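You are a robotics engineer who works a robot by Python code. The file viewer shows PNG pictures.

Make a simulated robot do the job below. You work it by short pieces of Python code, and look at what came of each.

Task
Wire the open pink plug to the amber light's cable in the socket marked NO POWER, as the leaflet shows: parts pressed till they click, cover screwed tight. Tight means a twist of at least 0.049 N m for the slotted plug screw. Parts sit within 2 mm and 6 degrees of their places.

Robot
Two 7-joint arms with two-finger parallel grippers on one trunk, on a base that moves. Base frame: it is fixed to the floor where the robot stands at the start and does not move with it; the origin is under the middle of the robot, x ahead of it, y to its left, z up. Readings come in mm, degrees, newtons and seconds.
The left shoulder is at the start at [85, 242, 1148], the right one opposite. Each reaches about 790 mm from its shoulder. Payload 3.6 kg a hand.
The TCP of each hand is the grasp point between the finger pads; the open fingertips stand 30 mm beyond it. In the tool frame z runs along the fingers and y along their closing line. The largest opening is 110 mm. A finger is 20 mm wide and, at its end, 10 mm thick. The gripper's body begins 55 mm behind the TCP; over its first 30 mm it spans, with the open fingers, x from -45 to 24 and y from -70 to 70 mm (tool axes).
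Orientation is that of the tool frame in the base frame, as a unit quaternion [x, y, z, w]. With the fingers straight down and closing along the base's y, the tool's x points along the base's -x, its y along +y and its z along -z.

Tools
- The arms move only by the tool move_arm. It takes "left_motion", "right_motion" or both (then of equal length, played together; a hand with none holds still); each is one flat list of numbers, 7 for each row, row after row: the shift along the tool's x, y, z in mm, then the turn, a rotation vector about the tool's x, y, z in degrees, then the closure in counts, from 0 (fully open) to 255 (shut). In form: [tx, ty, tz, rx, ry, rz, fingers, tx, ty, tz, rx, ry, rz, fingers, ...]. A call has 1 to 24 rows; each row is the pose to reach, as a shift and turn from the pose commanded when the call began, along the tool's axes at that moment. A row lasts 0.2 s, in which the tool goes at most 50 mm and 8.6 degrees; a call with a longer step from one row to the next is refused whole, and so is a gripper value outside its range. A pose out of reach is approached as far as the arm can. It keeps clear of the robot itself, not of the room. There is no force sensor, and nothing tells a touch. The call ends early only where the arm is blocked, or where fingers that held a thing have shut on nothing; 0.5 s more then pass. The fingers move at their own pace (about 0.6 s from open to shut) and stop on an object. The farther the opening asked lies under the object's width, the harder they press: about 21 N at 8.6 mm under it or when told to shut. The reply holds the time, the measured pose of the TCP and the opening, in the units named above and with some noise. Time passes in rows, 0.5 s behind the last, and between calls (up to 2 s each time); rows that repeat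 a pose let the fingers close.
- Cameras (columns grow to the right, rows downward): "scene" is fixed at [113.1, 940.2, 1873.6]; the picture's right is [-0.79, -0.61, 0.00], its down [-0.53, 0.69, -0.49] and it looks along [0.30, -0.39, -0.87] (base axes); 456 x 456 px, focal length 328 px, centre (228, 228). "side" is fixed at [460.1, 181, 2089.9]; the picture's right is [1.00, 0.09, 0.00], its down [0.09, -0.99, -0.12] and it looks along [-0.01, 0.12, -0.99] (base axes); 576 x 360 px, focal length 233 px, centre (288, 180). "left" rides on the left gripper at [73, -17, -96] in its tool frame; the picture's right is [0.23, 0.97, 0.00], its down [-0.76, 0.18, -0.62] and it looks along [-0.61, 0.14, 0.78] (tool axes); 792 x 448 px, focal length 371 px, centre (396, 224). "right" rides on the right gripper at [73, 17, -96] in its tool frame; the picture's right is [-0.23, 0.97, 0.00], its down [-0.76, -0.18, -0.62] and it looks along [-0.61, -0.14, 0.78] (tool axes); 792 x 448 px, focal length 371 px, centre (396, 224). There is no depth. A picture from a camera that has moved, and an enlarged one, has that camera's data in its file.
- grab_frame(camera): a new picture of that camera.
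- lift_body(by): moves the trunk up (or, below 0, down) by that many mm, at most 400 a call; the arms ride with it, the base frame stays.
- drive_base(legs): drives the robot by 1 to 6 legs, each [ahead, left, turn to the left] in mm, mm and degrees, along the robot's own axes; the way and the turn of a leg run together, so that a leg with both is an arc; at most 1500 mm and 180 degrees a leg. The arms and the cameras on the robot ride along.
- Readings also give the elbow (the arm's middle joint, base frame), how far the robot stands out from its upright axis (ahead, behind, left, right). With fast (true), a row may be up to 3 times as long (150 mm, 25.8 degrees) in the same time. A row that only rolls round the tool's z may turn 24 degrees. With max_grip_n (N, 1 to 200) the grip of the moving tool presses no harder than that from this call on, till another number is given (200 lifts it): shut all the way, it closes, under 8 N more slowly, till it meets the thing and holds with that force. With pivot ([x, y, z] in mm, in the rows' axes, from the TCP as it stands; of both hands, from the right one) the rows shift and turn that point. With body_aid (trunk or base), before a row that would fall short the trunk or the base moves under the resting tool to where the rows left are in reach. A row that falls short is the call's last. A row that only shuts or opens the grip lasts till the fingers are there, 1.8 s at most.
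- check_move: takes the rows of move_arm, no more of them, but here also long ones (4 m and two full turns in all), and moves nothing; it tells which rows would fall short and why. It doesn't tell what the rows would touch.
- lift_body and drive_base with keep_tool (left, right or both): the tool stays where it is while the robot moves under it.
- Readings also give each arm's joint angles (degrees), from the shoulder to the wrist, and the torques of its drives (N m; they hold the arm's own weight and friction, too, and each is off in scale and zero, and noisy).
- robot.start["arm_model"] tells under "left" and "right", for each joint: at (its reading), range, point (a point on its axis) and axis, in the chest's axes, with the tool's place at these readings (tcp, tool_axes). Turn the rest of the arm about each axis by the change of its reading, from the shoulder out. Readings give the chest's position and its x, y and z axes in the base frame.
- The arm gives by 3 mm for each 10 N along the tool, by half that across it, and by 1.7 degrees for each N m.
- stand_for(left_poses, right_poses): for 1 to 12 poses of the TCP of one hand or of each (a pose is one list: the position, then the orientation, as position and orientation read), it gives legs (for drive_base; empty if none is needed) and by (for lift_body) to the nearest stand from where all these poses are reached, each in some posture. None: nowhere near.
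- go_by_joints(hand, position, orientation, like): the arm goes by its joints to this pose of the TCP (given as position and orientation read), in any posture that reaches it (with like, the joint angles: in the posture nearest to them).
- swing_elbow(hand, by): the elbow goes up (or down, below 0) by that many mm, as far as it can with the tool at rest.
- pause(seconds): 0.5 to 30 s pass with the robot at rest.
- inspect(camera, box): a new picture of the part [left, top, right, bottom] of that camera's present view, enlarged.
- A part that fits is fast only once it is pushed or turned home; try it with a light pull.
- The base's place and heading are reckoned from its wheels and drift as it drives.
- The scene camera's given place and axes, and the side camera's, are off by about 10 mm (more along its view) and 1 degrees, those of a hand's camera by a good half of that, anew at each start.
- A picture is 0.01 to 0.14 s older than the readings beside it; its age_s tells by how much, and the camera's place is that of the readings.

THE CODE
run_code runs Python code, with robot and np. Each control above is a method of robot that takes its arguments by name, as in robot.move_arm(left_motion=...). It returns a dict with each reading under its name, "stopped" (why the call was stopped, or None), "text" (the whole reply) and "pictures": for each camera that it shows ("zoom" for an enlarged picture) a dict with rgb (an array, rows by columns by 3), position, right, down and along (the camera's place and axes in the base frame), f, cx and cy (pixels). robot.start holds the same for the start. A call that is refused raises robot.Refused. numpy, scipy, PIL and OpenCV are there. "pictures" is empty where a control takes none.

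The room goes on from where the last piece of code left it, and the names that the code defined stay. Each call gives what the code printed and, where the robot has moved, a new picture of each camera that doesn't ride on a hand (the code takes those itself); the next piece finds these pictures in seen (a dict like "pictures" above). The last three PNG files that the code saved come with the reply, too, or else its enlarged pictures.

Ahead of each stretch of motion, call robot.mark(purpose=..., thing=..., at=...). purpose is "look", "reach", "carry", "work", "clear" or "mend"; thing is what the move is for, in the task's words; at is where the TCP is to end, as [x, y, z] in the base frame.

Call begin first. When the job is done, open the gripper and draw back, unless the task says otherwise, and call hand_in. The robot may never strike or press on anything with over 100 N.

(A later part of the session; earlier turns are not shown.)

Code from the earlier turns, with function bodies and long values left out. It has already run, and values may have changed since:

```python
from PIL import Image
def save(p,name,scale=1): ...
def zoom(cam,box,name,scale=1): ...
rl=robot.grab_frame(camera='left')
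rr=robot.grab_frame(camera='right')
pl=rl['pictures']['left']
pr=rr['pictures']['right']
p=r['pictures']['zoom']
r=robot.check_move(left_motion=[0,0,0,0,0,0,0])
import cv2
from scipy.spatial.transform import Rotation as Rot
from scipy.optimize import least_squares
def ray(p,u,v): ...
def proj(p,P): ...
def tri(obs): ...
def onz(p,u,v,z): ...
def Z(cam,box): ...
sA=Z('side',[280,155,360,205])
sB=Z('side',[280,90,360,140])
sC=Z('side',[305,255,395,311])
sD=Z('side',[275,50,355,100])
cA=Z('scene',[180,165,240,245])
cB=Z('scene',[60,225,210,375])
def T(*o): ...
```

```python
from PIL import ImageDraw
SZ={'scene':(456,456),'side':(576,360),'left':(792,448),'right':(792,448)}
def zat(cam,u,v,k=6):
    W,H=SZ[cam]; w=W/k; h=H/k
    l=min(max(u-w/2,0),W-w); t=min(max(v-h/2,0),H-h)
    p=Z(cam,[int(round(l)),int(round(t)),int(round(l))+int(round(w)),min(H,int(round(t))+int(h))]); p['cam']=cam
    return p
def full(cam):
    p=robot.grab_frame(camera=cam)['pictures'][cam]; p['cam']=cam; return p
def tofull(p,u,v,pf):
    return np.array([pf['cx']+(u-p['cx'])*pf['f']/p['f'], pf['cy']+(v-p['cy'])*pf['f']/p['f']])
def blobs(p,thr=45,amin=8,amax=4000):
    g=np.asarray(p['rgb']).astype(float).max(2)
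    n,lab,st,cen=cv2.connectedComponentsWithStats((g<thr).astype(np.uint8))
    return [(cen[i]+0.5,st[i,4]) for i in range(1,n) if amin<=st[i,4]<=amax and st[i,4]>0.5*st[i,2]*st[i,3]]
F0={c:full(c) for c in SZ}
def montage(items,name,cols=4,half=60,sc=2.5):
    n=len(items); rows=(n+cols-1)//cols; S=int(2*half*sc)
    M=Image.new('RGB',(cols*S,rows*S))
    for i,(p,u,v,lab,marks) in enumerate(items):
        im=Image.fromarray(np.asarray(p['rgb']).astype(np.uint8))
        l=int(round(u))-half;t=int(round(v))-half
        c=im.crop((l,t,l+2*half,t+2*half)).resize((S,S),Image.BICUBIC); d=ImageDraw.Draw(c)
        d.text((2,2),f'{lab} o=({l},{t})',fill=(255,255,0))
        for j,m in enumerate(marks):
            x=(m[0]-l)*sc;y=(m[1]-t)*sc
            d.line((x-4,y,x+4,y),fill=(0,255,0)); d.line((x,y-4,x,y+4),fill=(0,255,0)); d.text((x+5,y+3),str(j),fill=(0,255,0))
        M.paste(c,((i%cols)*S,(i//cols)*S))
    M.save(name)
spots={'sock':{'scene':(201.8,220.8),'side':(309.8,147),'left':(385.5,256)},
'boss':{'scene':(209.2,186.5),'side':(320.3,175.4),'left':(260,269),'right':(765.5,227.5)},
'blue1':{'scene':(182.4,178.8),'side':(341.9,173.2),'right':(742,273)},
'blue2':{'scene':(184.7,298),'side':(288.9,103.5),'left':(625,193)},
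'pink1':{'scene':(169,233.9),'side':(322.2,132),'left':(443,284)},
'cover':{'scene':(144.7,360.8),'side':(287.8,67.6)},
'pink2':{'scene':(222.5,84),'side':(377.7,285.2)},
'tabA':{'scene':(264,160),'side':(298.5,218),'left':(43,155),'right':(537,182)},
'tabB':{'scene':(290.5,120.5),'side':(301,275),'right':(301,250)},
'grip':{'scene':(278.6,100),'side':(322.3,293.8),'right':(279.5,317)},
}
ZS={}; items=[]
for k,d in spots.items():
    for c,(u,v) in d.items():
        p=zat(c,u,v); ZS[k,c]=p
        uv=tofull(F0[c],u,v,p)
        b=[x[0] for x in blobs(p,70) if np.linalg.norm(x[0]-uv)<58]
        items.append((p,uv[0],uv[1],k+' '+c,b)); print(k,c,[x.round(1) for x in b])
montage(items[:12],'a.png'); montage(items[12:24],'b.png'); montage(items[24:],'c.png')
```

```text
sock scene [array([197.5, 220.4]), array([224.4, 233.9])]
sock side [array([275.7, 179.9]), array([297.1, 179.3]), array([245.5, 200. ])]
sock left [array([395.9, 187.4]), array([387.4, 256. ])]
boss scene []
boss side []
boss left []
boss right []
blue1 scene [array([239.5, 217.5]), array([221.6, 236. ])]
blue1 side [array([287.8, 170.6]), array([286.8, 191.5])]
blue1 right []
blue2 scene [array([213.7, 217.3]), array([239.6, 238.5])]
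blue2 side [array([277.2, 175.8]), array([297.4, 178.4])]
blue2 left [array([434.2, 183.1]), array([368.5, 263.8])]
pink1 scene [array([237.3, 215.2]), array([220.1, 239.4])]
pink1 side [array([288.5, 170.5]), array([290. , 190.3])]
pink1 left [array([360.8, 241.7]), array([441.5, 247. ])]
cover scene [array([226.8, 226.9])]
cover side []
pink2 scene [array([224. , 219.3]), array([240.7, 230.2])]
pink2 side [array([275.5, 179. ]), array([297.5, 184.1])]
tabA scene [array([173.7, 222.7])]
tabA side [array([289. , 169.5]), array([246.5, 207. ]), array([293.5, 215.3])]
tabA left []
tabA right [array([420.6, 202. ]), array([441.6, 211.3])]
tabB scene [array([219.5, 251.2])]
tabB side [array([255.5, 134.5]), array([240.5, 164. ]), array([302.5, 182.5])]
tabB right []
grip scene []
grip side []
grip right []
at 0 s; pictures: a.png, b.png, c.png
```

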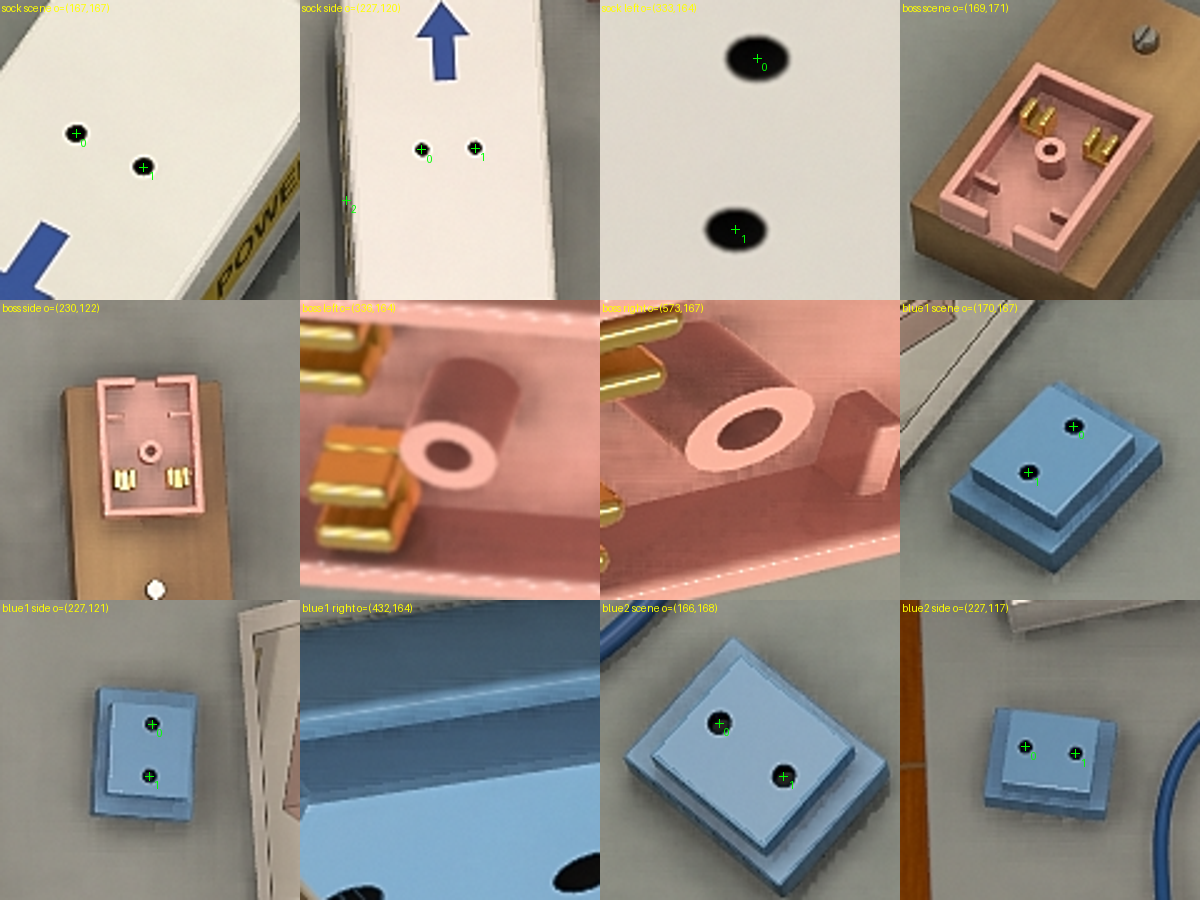

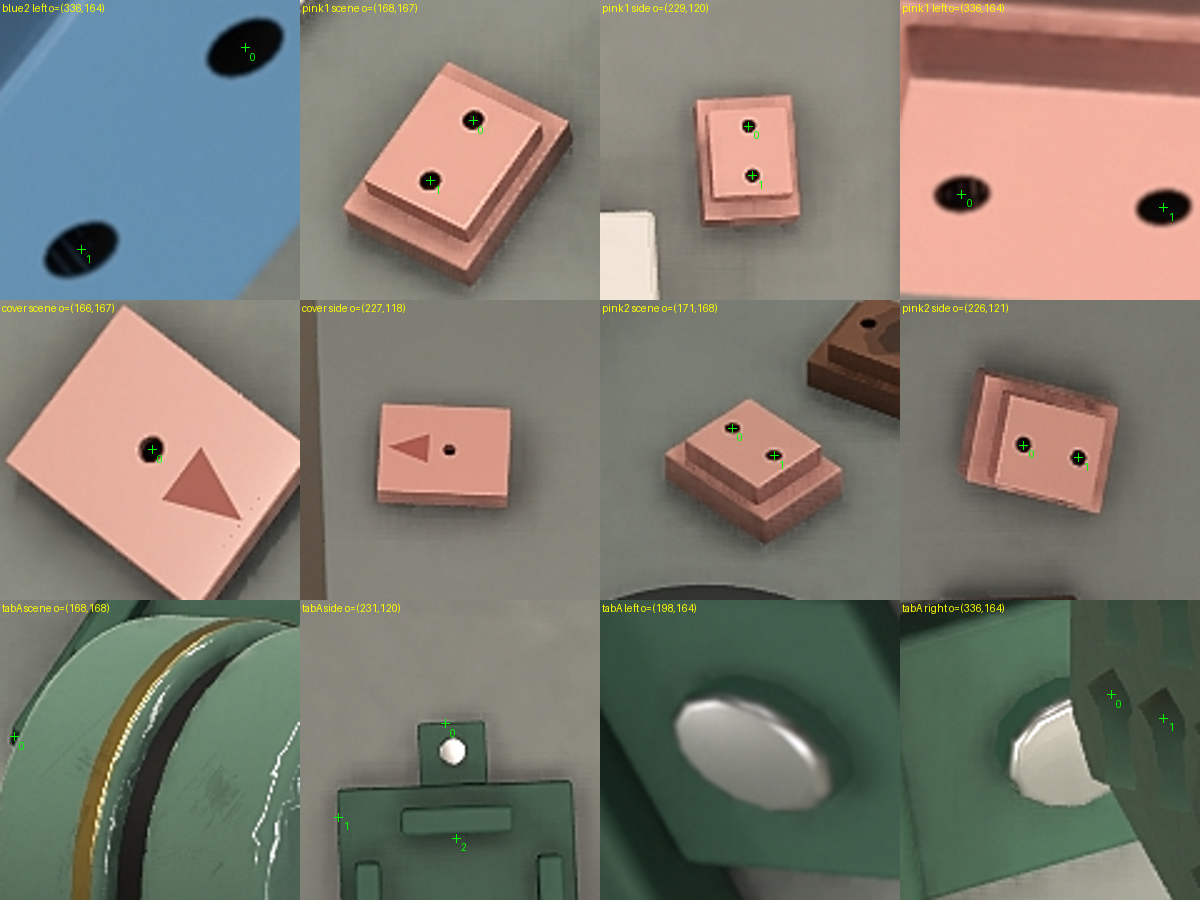

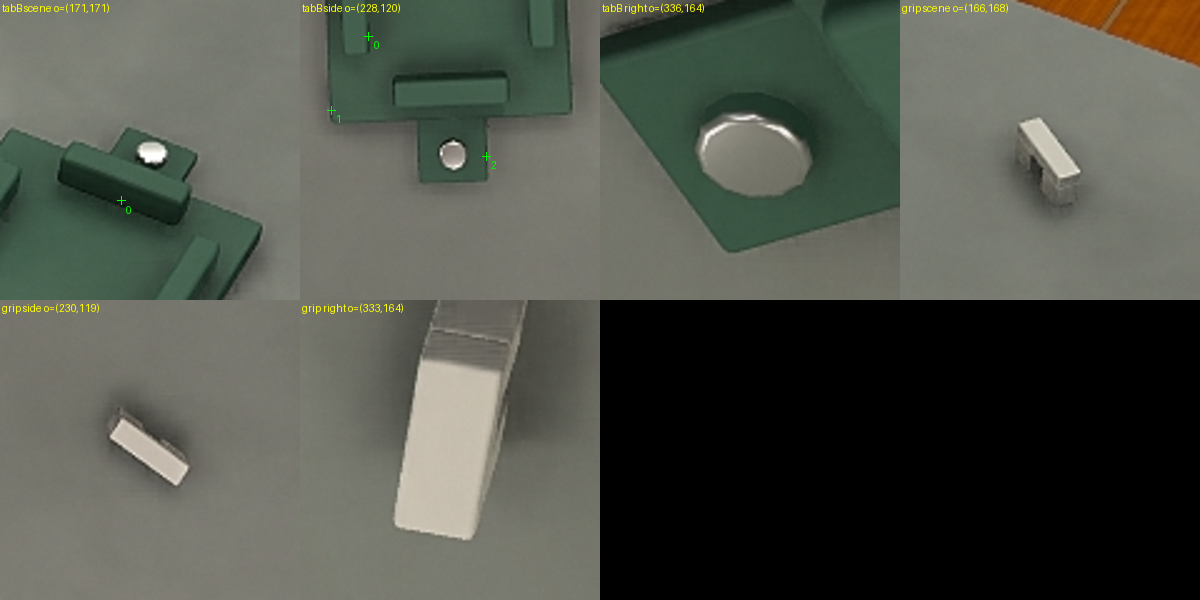

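```python
OBS=[]  # (name, pic(meta), u, v, sigma)
def meta(p): return {k:v for k,v in p.items() if k!='rgb'}
def add(n,p,u,v,s=0.7): OBS.append((n,meta(p),float(u),float(v),s))
def A(n,k,c,u,v,s=0.7): add(n,ZS[k,c],u,v,s)
A('sockF','sock','scene',197.5,220.4);A('sockN','sock','scene',224.4,233.9)
A('sockN','sock','side',275.7,179.9);A('sockF','sock','side',297.1,179.3)
A('sockN','sock','left',395.9,187.4);A('sockF','sock','left',387.4,256)
A('boss0','boss','scene',169+150/2.5,171+150/2.5);A('boss0','boss','side',230+150.5/2.5,122+151.5/2.5)
A('boss0','boss','left',336+149/2.5,164+155/2.5);A('boss0','boss','right',573+150/2.5,167+129/2.5)
A('b1R','blue1','scene',239.5,217.5);A('b1L','blue1','scene',221.6,236)
A('b1L','blue1','side',287.8,170.6);A('b1R','blue1','side',286.8,191.5)
b=sorted([x[0] for x in blobs(ZS['blue1','right'],70) if np.linalg.norm(x[0]-[492,270])<80],key=lambda x:x[0]); print(b)
A('b1R','blue1','right',*b[0]);A('b1L','blue1','right',*b[-1])
A('b2F','blue2','scene',213.7,217.3);A('b2N','blue2','scene',239.6,238.5)
A('b2N','blue2','side',277.2,175.8);A('b2F','blue2','side',297.4,178.4)
A('b2N','blue2','left',434.2,183.1);A('b2F','blue2','left',368.5,263.8)
A('p1R','pink1','scene',237.3,215.2);A('p1L','pink1','scene',220.1,239.4)
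A('p1L','pink1','side',288.5,170.5);A('p1R','pink1','side',290,190.3)
A('p1R','pink1','left',360.8,241.7);A('p1L','pink1','left',441.5,247)
A('cover0','cover','scene',226.8,226.9);A('cover0','cover','side',227+149.5/2.5,118+150/2.5)
A('p2F','pink2','scene',224,219.3);A('p2N','pink2','scene',240.7,230.2)
A('p2N','pink2','side',275.5,179);A('p2F','pink2','side',297.5,184.1)
A('tabA','tabA','side',231+153/2.5,120+151/2.5);A('tabA','tabA','left',198+153/2.5,164+153/2.5,1.5);A('tabA','tabA','right',336+175/2.5,164+152/2.5,3)
A('tabB','tabB','scene',171+151.5/2.5,171+152/2.5);A('tabB','tabB','side',228+153/2.5,120+155/2.5);A('tabB','tabB','right',336+154/2.5,164+156/2.5,1.5)
A('grip0','grip','scene',166+149.5/2.5,168+149/2.5);A('grip0','grip','side',230+149.5/2.5,119+151.5/2.5);A('grip0','grip','right',333+147/2.5,164+150/2.5,1.5)
def corr(p,x):
    B=np.stack([p['right'],p['down'],p['along']],1)
    U,_,Vt=np.linalg.svd(B); B=U@Vt
    B2=B@Rot.from_rotvec(np.radians(x[3:6])).as_matrix()
    q=dict(p); q['position']=p['position']+B@x[:3]; q['right'],q['down'],q['along']=B2.T
    return q
CAMS=['scene','side','left','right']
SAMEZ=[['b1R','b1L','b2F','b2N','p1R','p1L','p2F','p2N'],['tabA','tabB'],['sockF','sockN']]
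def BA0():
    names=sorted({o[0] for o in OBS})
    X0=np.array([tri([(o[1],o[2],o[3]) for o in OBS if o[0]==n])[0] for n in names])
    def f(x):
        C={c:x[6*i:6*i+6] for i,c in enumerate(CAMS)}; X=dict(zip(names,x[24:].reshape(-1,3))); r=[]
        for n,p,u,v,s in OBS: r+=list((proj(corr(p,C[p['cam']]),X[n])-[u,v])/s)
        for c in CAMS:
            s=np.array([7,7,12,.7,.7,.7]) if c in('scene','side') else np.array([3.5,3.5,5,.4,.4,.4])
            r+=list(C[c]/s)
        for g in SAMEZ:
            z=np.array([X[n][2] for n in g]); r+=list((z-z.mean())/0.1)
        return np.array(r)
    s=least_squares(f,np.r_[np.zeros(24),X0.ravel()])
    cov=np.linalg.inv(s.jac.T@s.jac); sd=np.sqrt(np.diag(cov))
    for i,c in enumerate(CAMS): print(c,s.x[6*i:6*i+6],sd[6*i:6*i+6])
    for i,n in enumerate(names): print(n,s.x[24+3*i:27+3*i].round(1),sd[24+3*i:27+3*i].round(1))
    print('res',np.abs(s.fun[:2*len(OBS)]).max(),np.sqrt((s.fun[:2*len(OBS)]**2).mean()))
    return {c:s.x[6*i:6*i+6] for i,c in enumerate(CAMS)},dict(zip(names,s.x[24:].reshape(-1,3)))
CAL,PT=BA0()
```

```text
[array([453.712, 285.333]), array([533.136, 319.045]), array([547.717, 272.88 ])]
scene [-3.511  5.006 -1.731 -0.416  0.958  0.705] [4.318 3.696 7.257 0.141 0.199 0.23 ]
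side [ 5.815  8.389 18.724 -0.23  -0.203 -0.029] [5.318 4.279 6.623 0.19  0.255 0.225]
left [ 1.579  0.946 -4.304 -0.297  0.109 -0.334] [2.655 2.599 3.253 0.184 0.195 0.192]
right [-1.242 -0.269 -0.683 -0.348 -0.138 -0.252] [2.947 2.633 3.488 0.244 0.221 0.197]
b1L [737.4 399.7 815.3] [4.7 3.2 4.7]
b1R [737.4 380.9 815.3] [4.7 3.2 4.7]
b2F [423.5 761.2 815.3] [3.6 4.4 4.7]
b2N [404.5 762.  815.3] [3.6 4.4 4.7]
boss0 [620.  365.1 831.5] [4.  2.9 4.4]
cover0 [387.9 981.6 808.4] [4.  5.8 5.4]
grip0 [ 677.6 -245.4  809.7] [5.  5.  4.5]
p1L [612.7 621.1 815.3] [4.1 3.8 4.7]
p1R [615.4 602.2 815.3] [4.1 3.7 4.7]
p2F [ 966.8 -176.5  815.3] [6.6 5.1 4.7]
p2N [ 947.8 -173.9  815.3] [6.4 5.1 4.7]
sockF [559.3 515.2 840.8] [3.8 3.2 4.4]
sockN [540.3 512.7 840.8] [3.7 3.2 4.4]
tabA [524.1 127.9 805.6] [3.7 3.  4.4]
tabB [ 562.  -164.7  805.6] [4.3 4.3 4.4]
res 0.9205520411924389 0.1876983708130922
at 0 s; pictures: none, as the robot has not moved
```

```python
def C(p): return corr(p,CAL[p['cam']])
def zw(cam,P,k=6):
    pf=full(cam); uv=proj(C(pf),P); return zat(cam,uv[0],uv[1],k)
def show(p,name,sc=2,marks=None,crop=None,segs=None):
    im=Image.fromarray(np.asarray(p['rgb']).astype(np.uint8)); l=t=0
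    if crop is not None: l,t=crop[:2]; im=im.crop(crop)
    im=im.resize((int(im.width*sc),int(im.height*sc)),Image.BICUBIC); d=ImageDraw.Draw(im)
    q=C(p)
    if marks is not None:
        for j,P in enumerate(marks):
            x,y=(proj(q,P)-[l,t])*sc
            d.line((x-5,y,x+5,y),fill=(0,255,0)); d.line((x,y-5,x,y+5),fill=(0,255,0)); d.text((x+5,y+3),str(j),fill=(0,255,0))
    if segs is not None:
        for P,Q in segs:
            a=(proj(q,P)-[l,t])*sc;b=(proj(q,Q)-[l,t])*sc
            d.line((*a,*b),fill=(0,255,255))
    im.save(name)
def TT(*o):
    X,e=tri([(C(p),u,v) for p,u,v in o]); return X.round(2),np.round(e,2)
pR=ZS['boss','right']; pL=ZS['boss','left']
show(pR,'a.png',2); show(pL,'b.png',2); show(ZS['boss','scene'],'c.png',5,crop=(140,130,330,320))
```

```text
at 0 s; pictures: a.png, b.png, c.png
```

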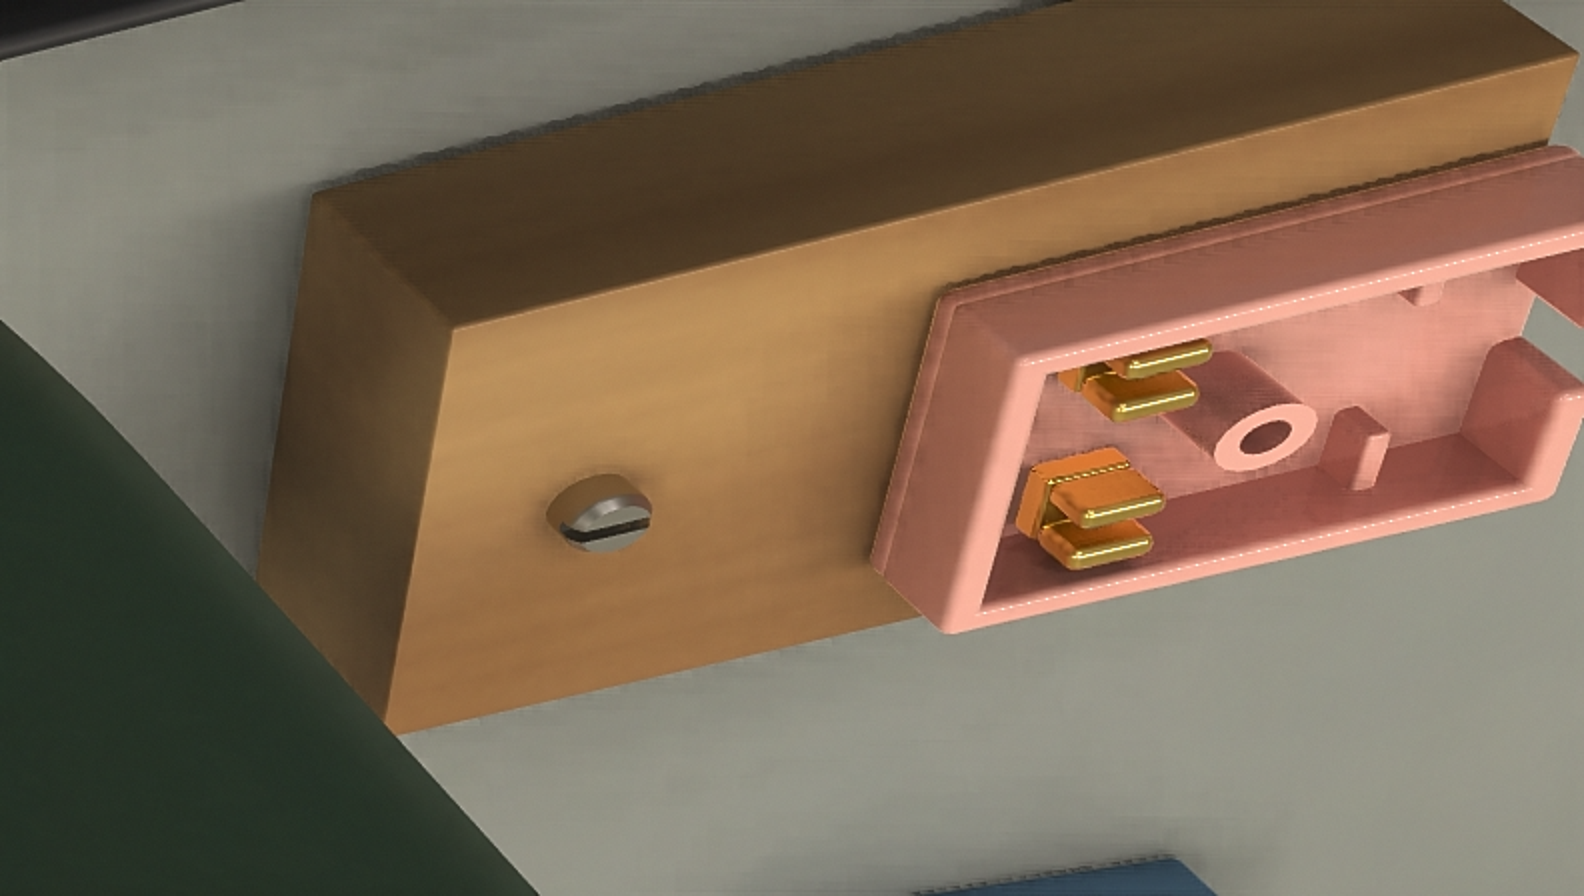

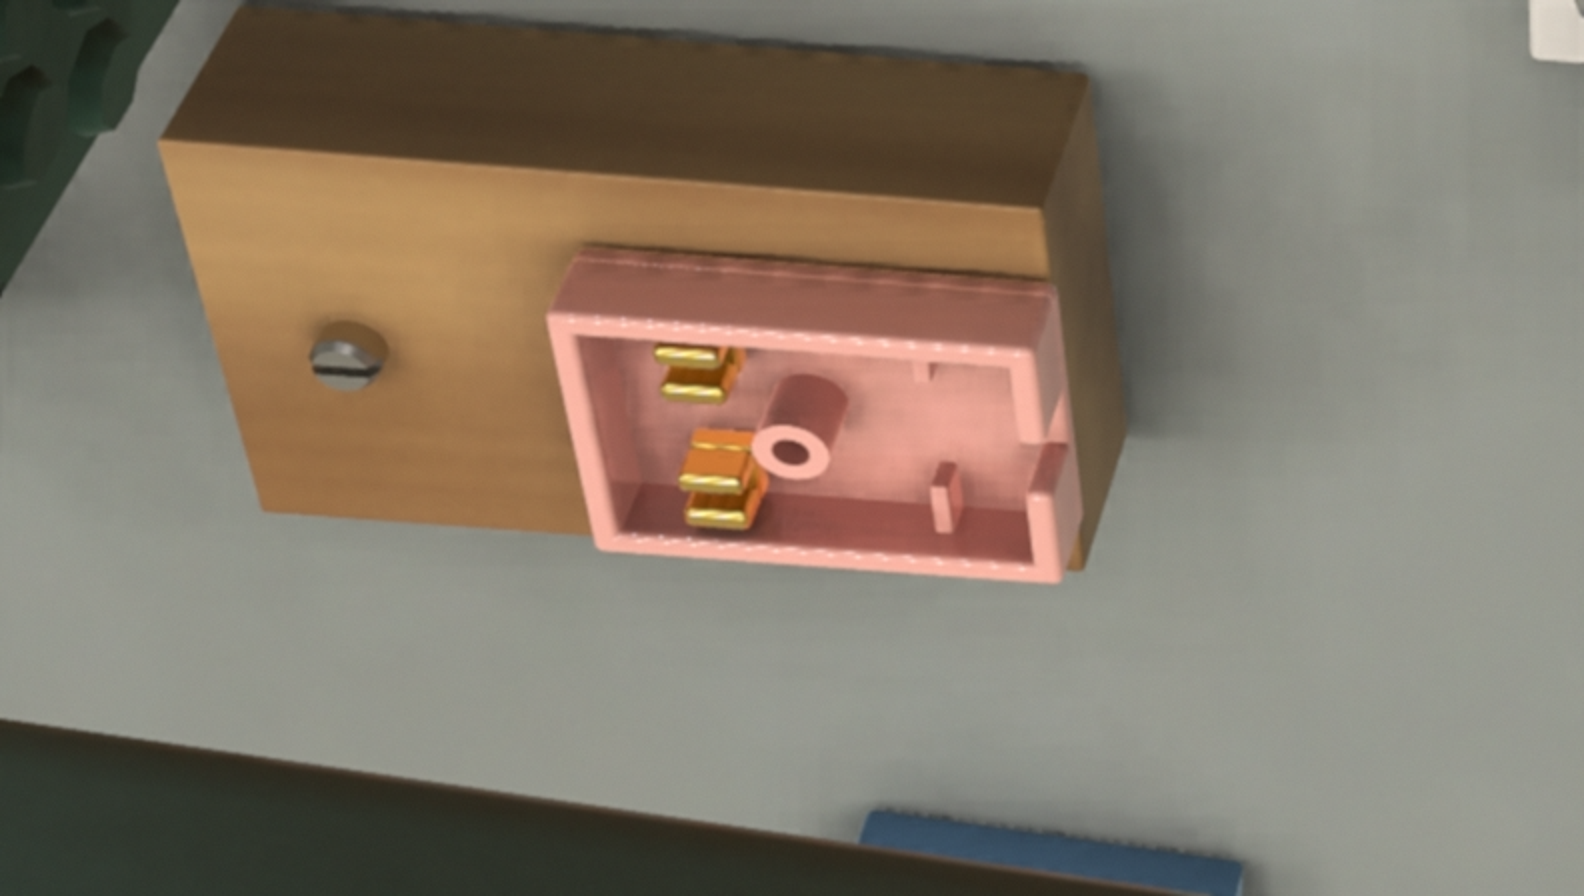

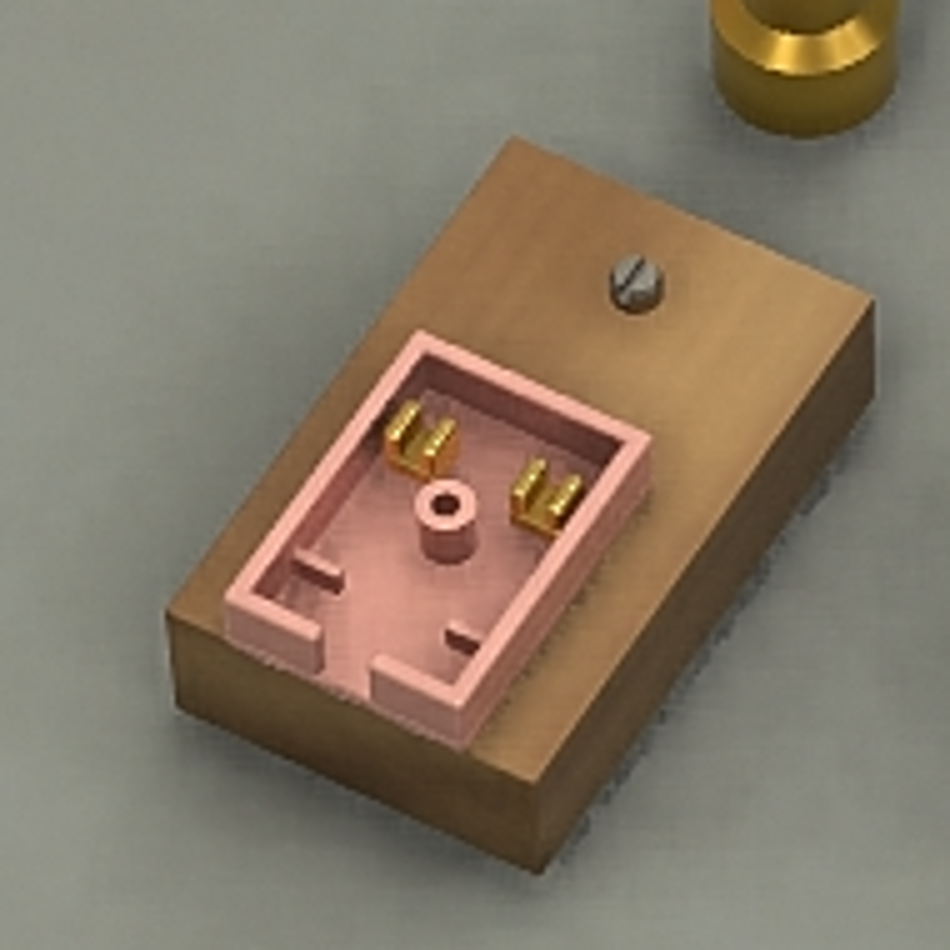

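```python
Pc=[467,645,812]
kL=zw('left',Pc); kS=zw('scene',Pc); kD=zw('side',Pc)
show(kL,'a.png',2); show(kS,'b.png',5,crop=(130,150,330,350)); show(kD,'c.png',5,crop=(190,50,390,250))
```

```text
at 0 s; pictures: a.png, b.png, c.png
```

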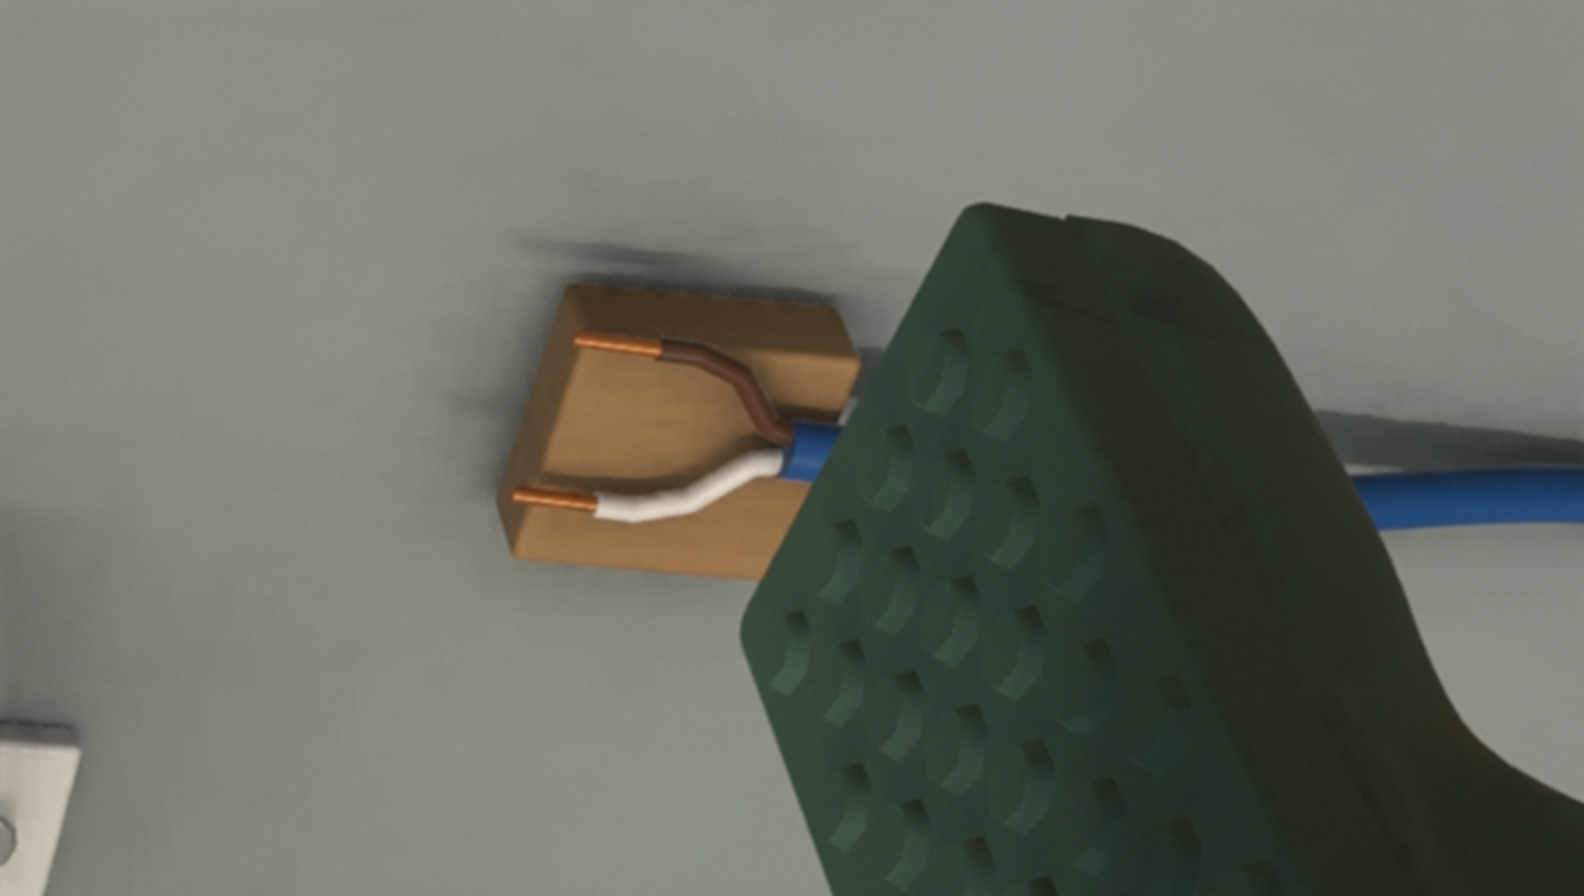

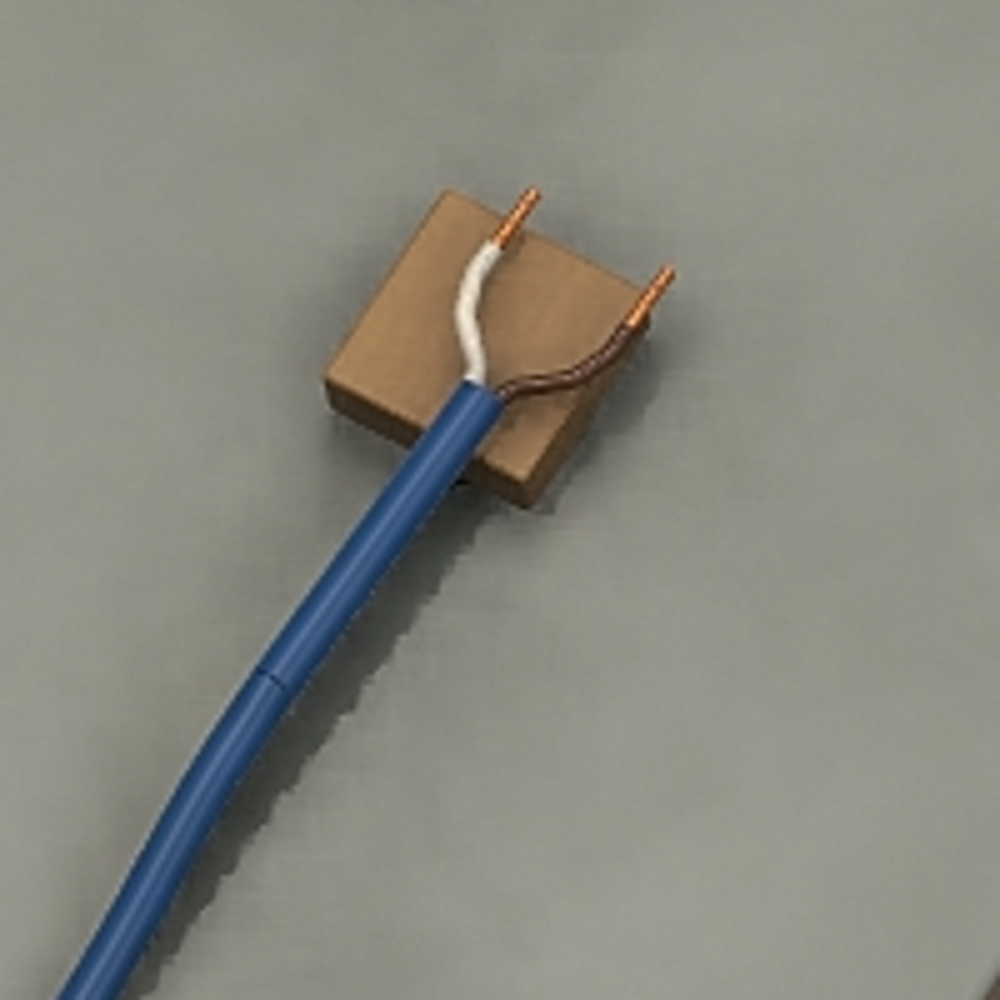

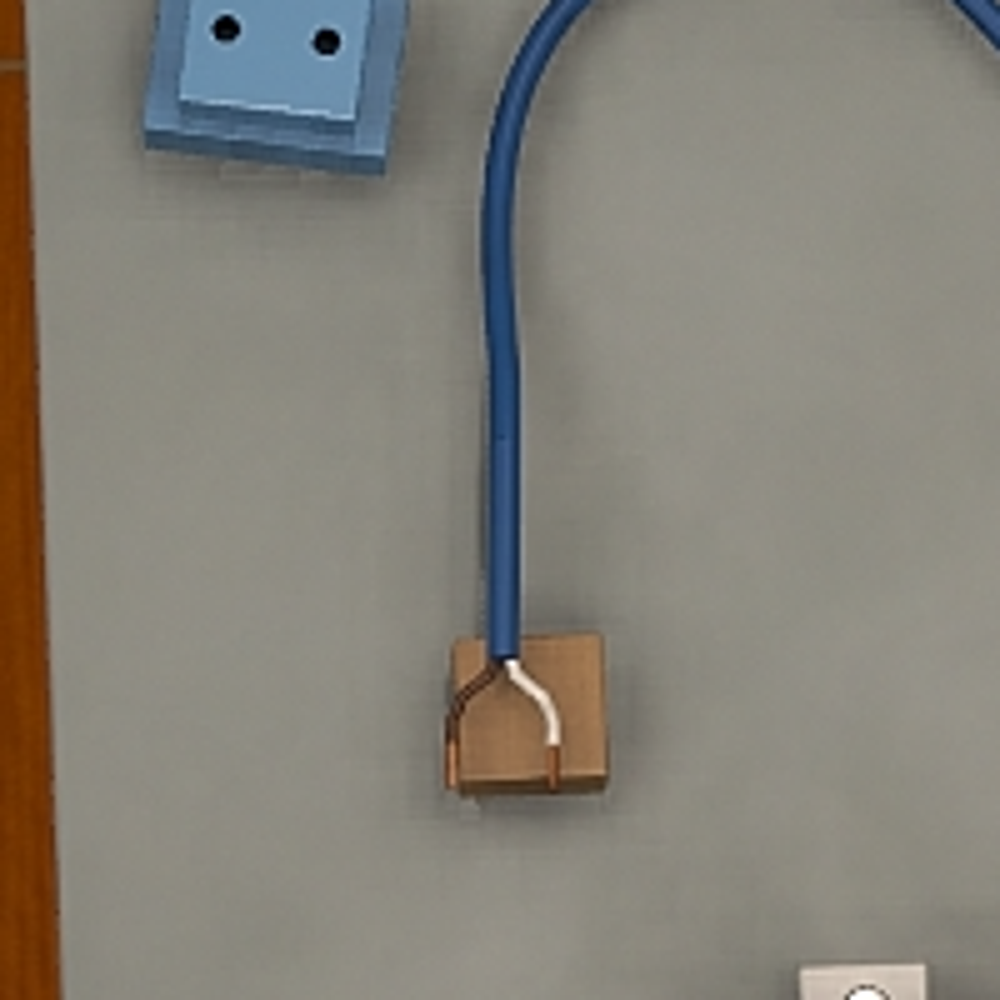

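```python
pS=ZS['boss','scene']
def L2(p,u,v): return (p,u/2,v/2)
def S5(u,v): return (pS,140+u/5,130+v/5)
M={}
M['rimNR']=TT(L2(pR,1020,360),L2(pL,548,315),S5(654,436))
M['rimFR']=TT(L2(pR,946,636),L2(pL,596,550),S5(419,327))
M['rimFL']=TT(L2(pR,1550,499),L2(pL,1061,583),S5(222,598))
M['rimNL']=TT(L2(pL,1035,350),S5(459,710))
M['botNR']=TT(L2(pR,942,289),L2(pL,581,248))
M['blockTopNR']=TT(L2(pR,453,329),L2(pL,161,141),S5(875,300))
M['blockBotNR']=TT(L2(pR,313,193),L2(pL,242,5),S5(877,393))
M['blockBotNL']=TT(L2(pL,1088,74),S5(540,876))
M['screwTop']=TT(L2(pR,607,529),L2(pL,346,371),S5(635,276))
M['clipF_in']=TT(L2(pR,1123,510),L2(pL,711,482),S5(442,435))
M['clipF_out']=TT(L2(pR,1112,552),L2(pL,717,519),S5(402,419))
M['clipN_in']=TT(L2(pR,1154,403),L2(pL,693,393),S5(527,476))
M['clipN_out']=TT(L2(pR,1169,359),L2(pL,687,354),S5(567,493))
M['ribF_in_top']=TT(L2(pR,1378,435),L2(pL,940,488),S5(341,574))
M['notchF_top_out']=TT(L2(pL,1052,492),S5(314,641))
M['floorFL']=TT(L2(pR,1462,434),S5(256,636))
a=np.radians(7.5); Rt=Rot.from_rotvec([0,0,a]).as_matrix()
for k,(X,e) in M.items(): print(k,X,e,'rel boss',(Rt.T@(X-PT['boss0'])).round(1))
def KS(u,v): return (kS,130+u/5,150+v/5)
def KD(u,v): return (kD,190+u/5,50+v/5)
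print('tipB',TT(L2(kL,575,340),KS(671,267),KD(451,790)))
print('tipW',TT(L2(kL,514,494),KS(535,189),KD(555,790)))
print('insB',TT(L2(kL,661,349),KS(632,322),KD(451,744)))
print('insW',TT(L2(kL,597,504),KS(497,244),KD(554,744)))
print('sheath',TT(L2(kL,787,449),KS(487,391),KD(505,659)))
print('joint',TT(KS(271,680),KD(504,439)))
Ps=[675,945,808]
dS=zw('scene',Ps); dD=zw('side',Ps)
show(dS,'a.png',4,crop=(100,90,350,370)); show(dD,'b.png',5,crop=(230,80,350,280))
z=zoom('scene',[280,180,400,320],'c.png',2)
```

```text
rimNR [605.06 340.1  831.43] [0.12 0.25 0.22] rel boss [-18.1 -22.8  -0. ]
rimFR [640.36 344.56 831.67] [0.03 0.11 0.1 ] rel boss [ 17.5 -23.    0.2]
rimFL [634.29 393.92 831.18] [0.15 0.06 0.13] rel boss [17.9 26.7 -0.3]
rimNL [598.61 389.64 831.25] [0.01 0.01] rel boss [-18.   27.2  -0.2]
botNR [605.22 340.38 821.01] [0.19 0.19] rel boss [-17.9 -22.6 -10.5]
blockTopNR [600.4  298.01 820.47] [0.19 0.24 0.34] rel boss [-28.2 -63.9 -11. ]
blockBotNR [600.32 297.81 799.07] [0.09 0.43 0.37] rel boss [-28.3 -64.1 -32.4]
blockBotNL [588.77 387.08 799.01] [0.04 0.04] rel boss [-28.1  25.9 -32.5]
screwTop [626.79 316.2  823.91] [0.19 0.36 0.33] rel boss [  0.3 -49.3  -7.6]
clipF_in [627.6  356.28 830.76] [0.09 0.28 0.22] rel boss [ 6.4 -9.7 -0.7]
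clipF_out [633.32 357.15 830.71] [0.08 0.03 0.08] rel boss [12.2 -9.6 -0.8]
clipN_in [614.52 354.61 830.48] [0.14 0.06 0.19] rel boss [-6.8 -9.7 -1. ]
clipN_out [608.69 353.86 830.65] [0.06 0.23 0.19] rel boss [-12.7  -9.6  -0.8]
ribF_in_top [626.34 379.62 827.32] [0.21 0.2  0.28] rel boss [ 8.2 13.6 -4.2]
notchF_top_out [620.39 392.19 830.9 ] [0.14 0.14] rel boss [ 3.9 26.8 -0.6]
floorFL [631.57 391.42 823.22] [0.74 0.74] rel boss [14.9 24.6 -8.3]
tipB (array([459.54, 619.15, 811.9 ]), array([0.32, 0.04, 0.3 ]))
tipW (array([478.77, 620.85, 811.47]), array([0.33, 0.17, 0.24]))
insB (array([458.64, 627.62, 812.25]), array([0.35, 0.21, 0.24]))
insW (array([477.74, 629.25, 812.01]), array([0.3 , 0.26, 0.32]))
sheath (array([467.  , 644.62, 812.21]), array([0.38, 0.42, 0.59]))
joint (array([463.66, 687.06, 813.5 ]), array([0., 0.]))
at 0 s; pictures: a.png, b.png, c.png
```

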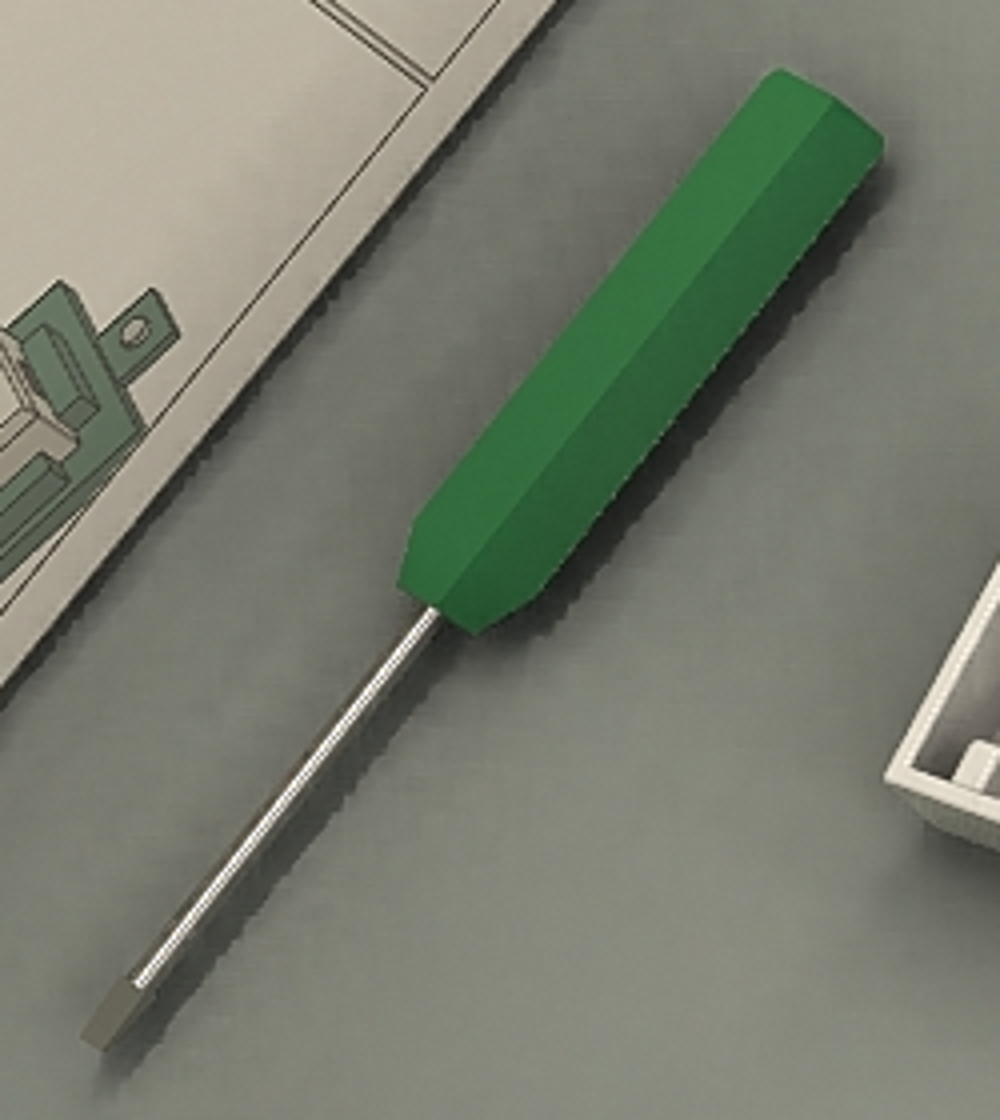

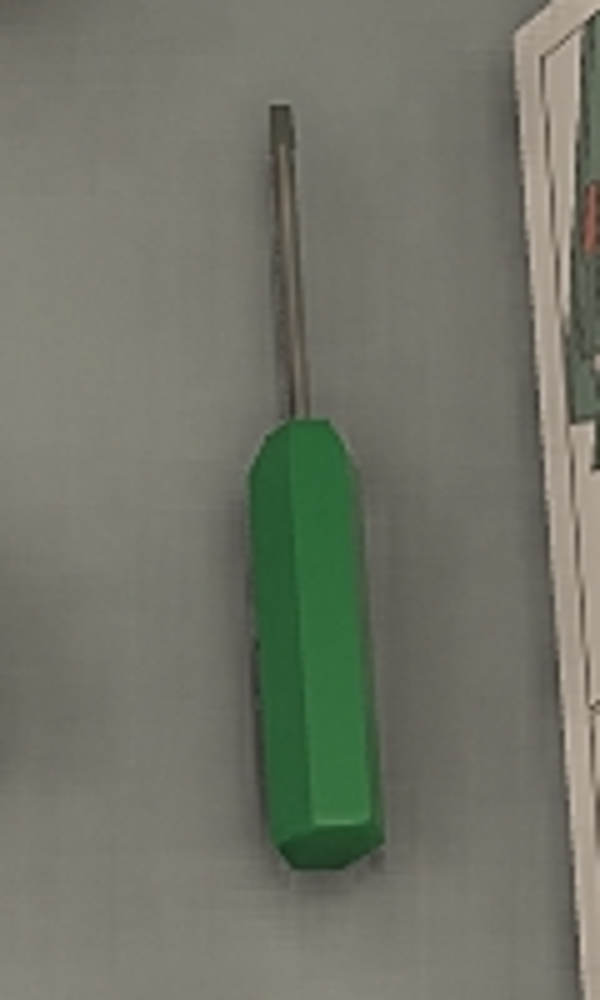

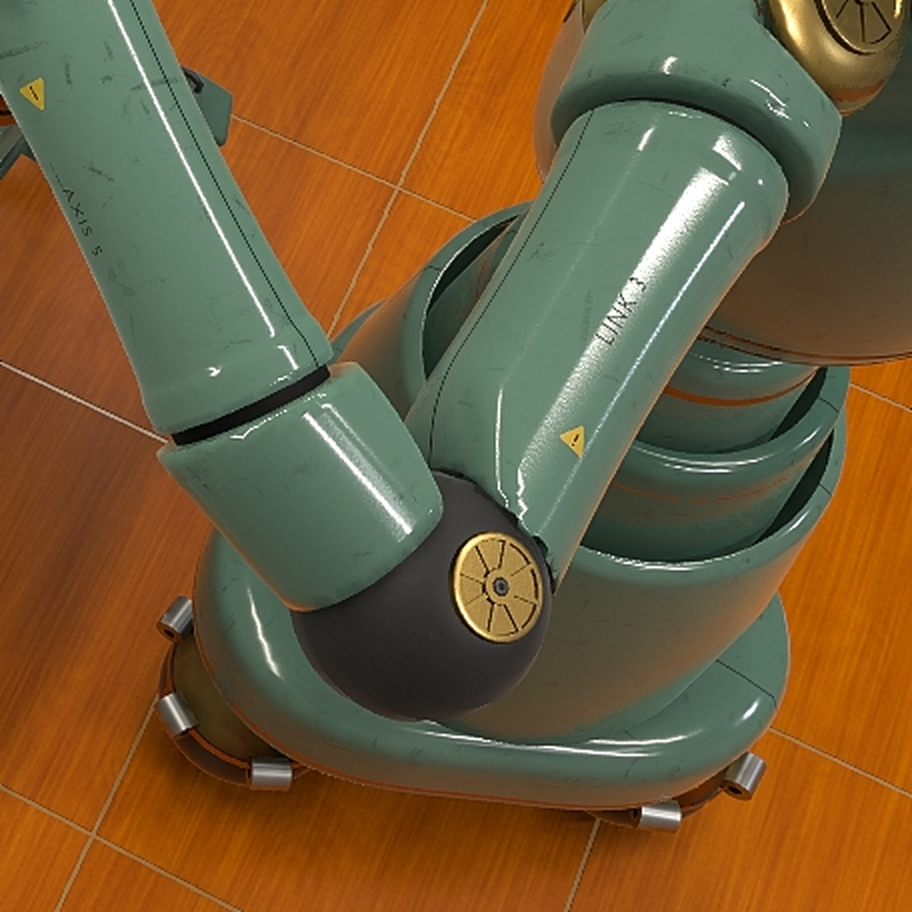

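```python
def DS(u,v): return (dS,100+u/4,90+v/4)
def DD(u,v): return (dD,230+u/5,80+v/5)
print('sd tip',TT(DS(92,1043),DD(280,105)))
print('sd top butt far',TT(DS(777,68),DD(371,822)),'near',TT(DS(832,98),DD(313,827)))
print('sd top shoulder near',TT(DS(472,548),DD(292,458)))
gS=ZS['grip','scene'];gD=ZS['grip','side'];gR=ZS['grip','right']
for uv in [(119,58),(202,71),(173,242),(93,227)]:
    print('grip',onz(C(gR),333+uv[0]/2.5,164+uv[1]/2.5,809.7))
cS=ZS['cover','scene']
for uv in [(123,5),(5,160),(303,142),(241,219)]:
    print('cover',onz(C(cS),166+uv[0]/2.5,167+uv[1]/2.5,808.4))
print('edge',onz(C({**sA,'cam':'side'}),38/2,0,799),onz(C({**sD,'cam':'side'}),55/2,0,799))
print('leaflet foot',onz(C({**sD,'cam':'side'}),1000/2,180/2,799),onz(C({**sD,'cam':'side'}),1045/2,715/2,799))
print('bulb',TT(({**sB,'cam':'side'},798/2,181/2),({**cB,'cam':'scene'},400/2,134/2)))
print('white bulb',TT(({**sD,'cam':'side'},742/2,22/2),({**cB,'cam':'scene'},59/2,690/2)))
def Rdown(yaw): return Rot.from_rotvec([0,0,np.radians(yaw)]).as_matrix()@np.diag([-1.,1,-1])
def pose7(P,R): return [float(x) for x in P]+[float(x) for x in Rot.from_matrix(R).as_quat()]
print(robot.stand_for(right_poses=[pose7([678,-245,835],Rdown(-30)),pose7([678,-245,935],Rdown(-30))])['text'])
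LP=[pose7([620,367,852],Rdown(7)),pose7([549,524,872],Rdown(7)),pose7([465,673,838],Rdown(95)),pose7([544,562,872],Rdown(97)),pose7([388,982,832],Rdown(0)),pose7([685,940,832],Rdown(97))]
RP=[pose7([546,543,880],Rdown(7)),pose7([627,316,851],Rdown(7)),pose7([548,523,990],Rdown(90))]
print(robot.stand_for(left_poses=LP,right_poses=RP)['text'])
print(robot.stand_for(left_poses=LP[:5],right_poses=RP)['text'])
z=zoom('side',[180,170,300,270],'a.png',2)
z=zoom('scene',[290,60,456,320],'b.png',2)
```

```text
sd tip (array([ 668.96, 1023.26,  809.6 ]), array([0.06, 0.06]))
sd top butt far (array([694.15, 873.71, 817.72]), array([0.24, 0.24])) near (array([683.75, 871.97, 818.09]), array([0.4, 0.4]))
sd top shoulder near (array([675.15, 946.46, 817.45]), array([0.5, 0.5]))
grip [ 663.608 -242.118  809.7  ]
grip [ 667.256 -235.053  809.7  ]
grip [ 692.02  -249.115  809.7  ]
grip [ 687.962 -255.937  809.7  ]
cover [411.738 964.807 808.4  ]
cover [ 410.329 1000.473  808.4  ]
cover [364.389 962.459 808.4  ]
cover [364.576 980.505 808.4  ]
edge [405.733 465.96  799.   ] [ 324.523 1094.204  799.   ]
leaflet foot [ 715.131 1049.072  799.   ] [746.935 822.117 799.   ]
bulb (array([664.43, 756.8 , 883.85]), array([0.05, 0.05]))
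white bulb (array([ 598.97, 1067.06,  855.55]), array([0.71, 0.71]))
legs: [[75.0, 0.0, 0.0]]
by: -100.0
legs: [[300.0, 375.0, 0.0]]
by: 100.0
legs: [[300.0, 375.0, 0.0]]
by: 100.0
at 0 s; pictures: scene, side, a.png, b.png
```

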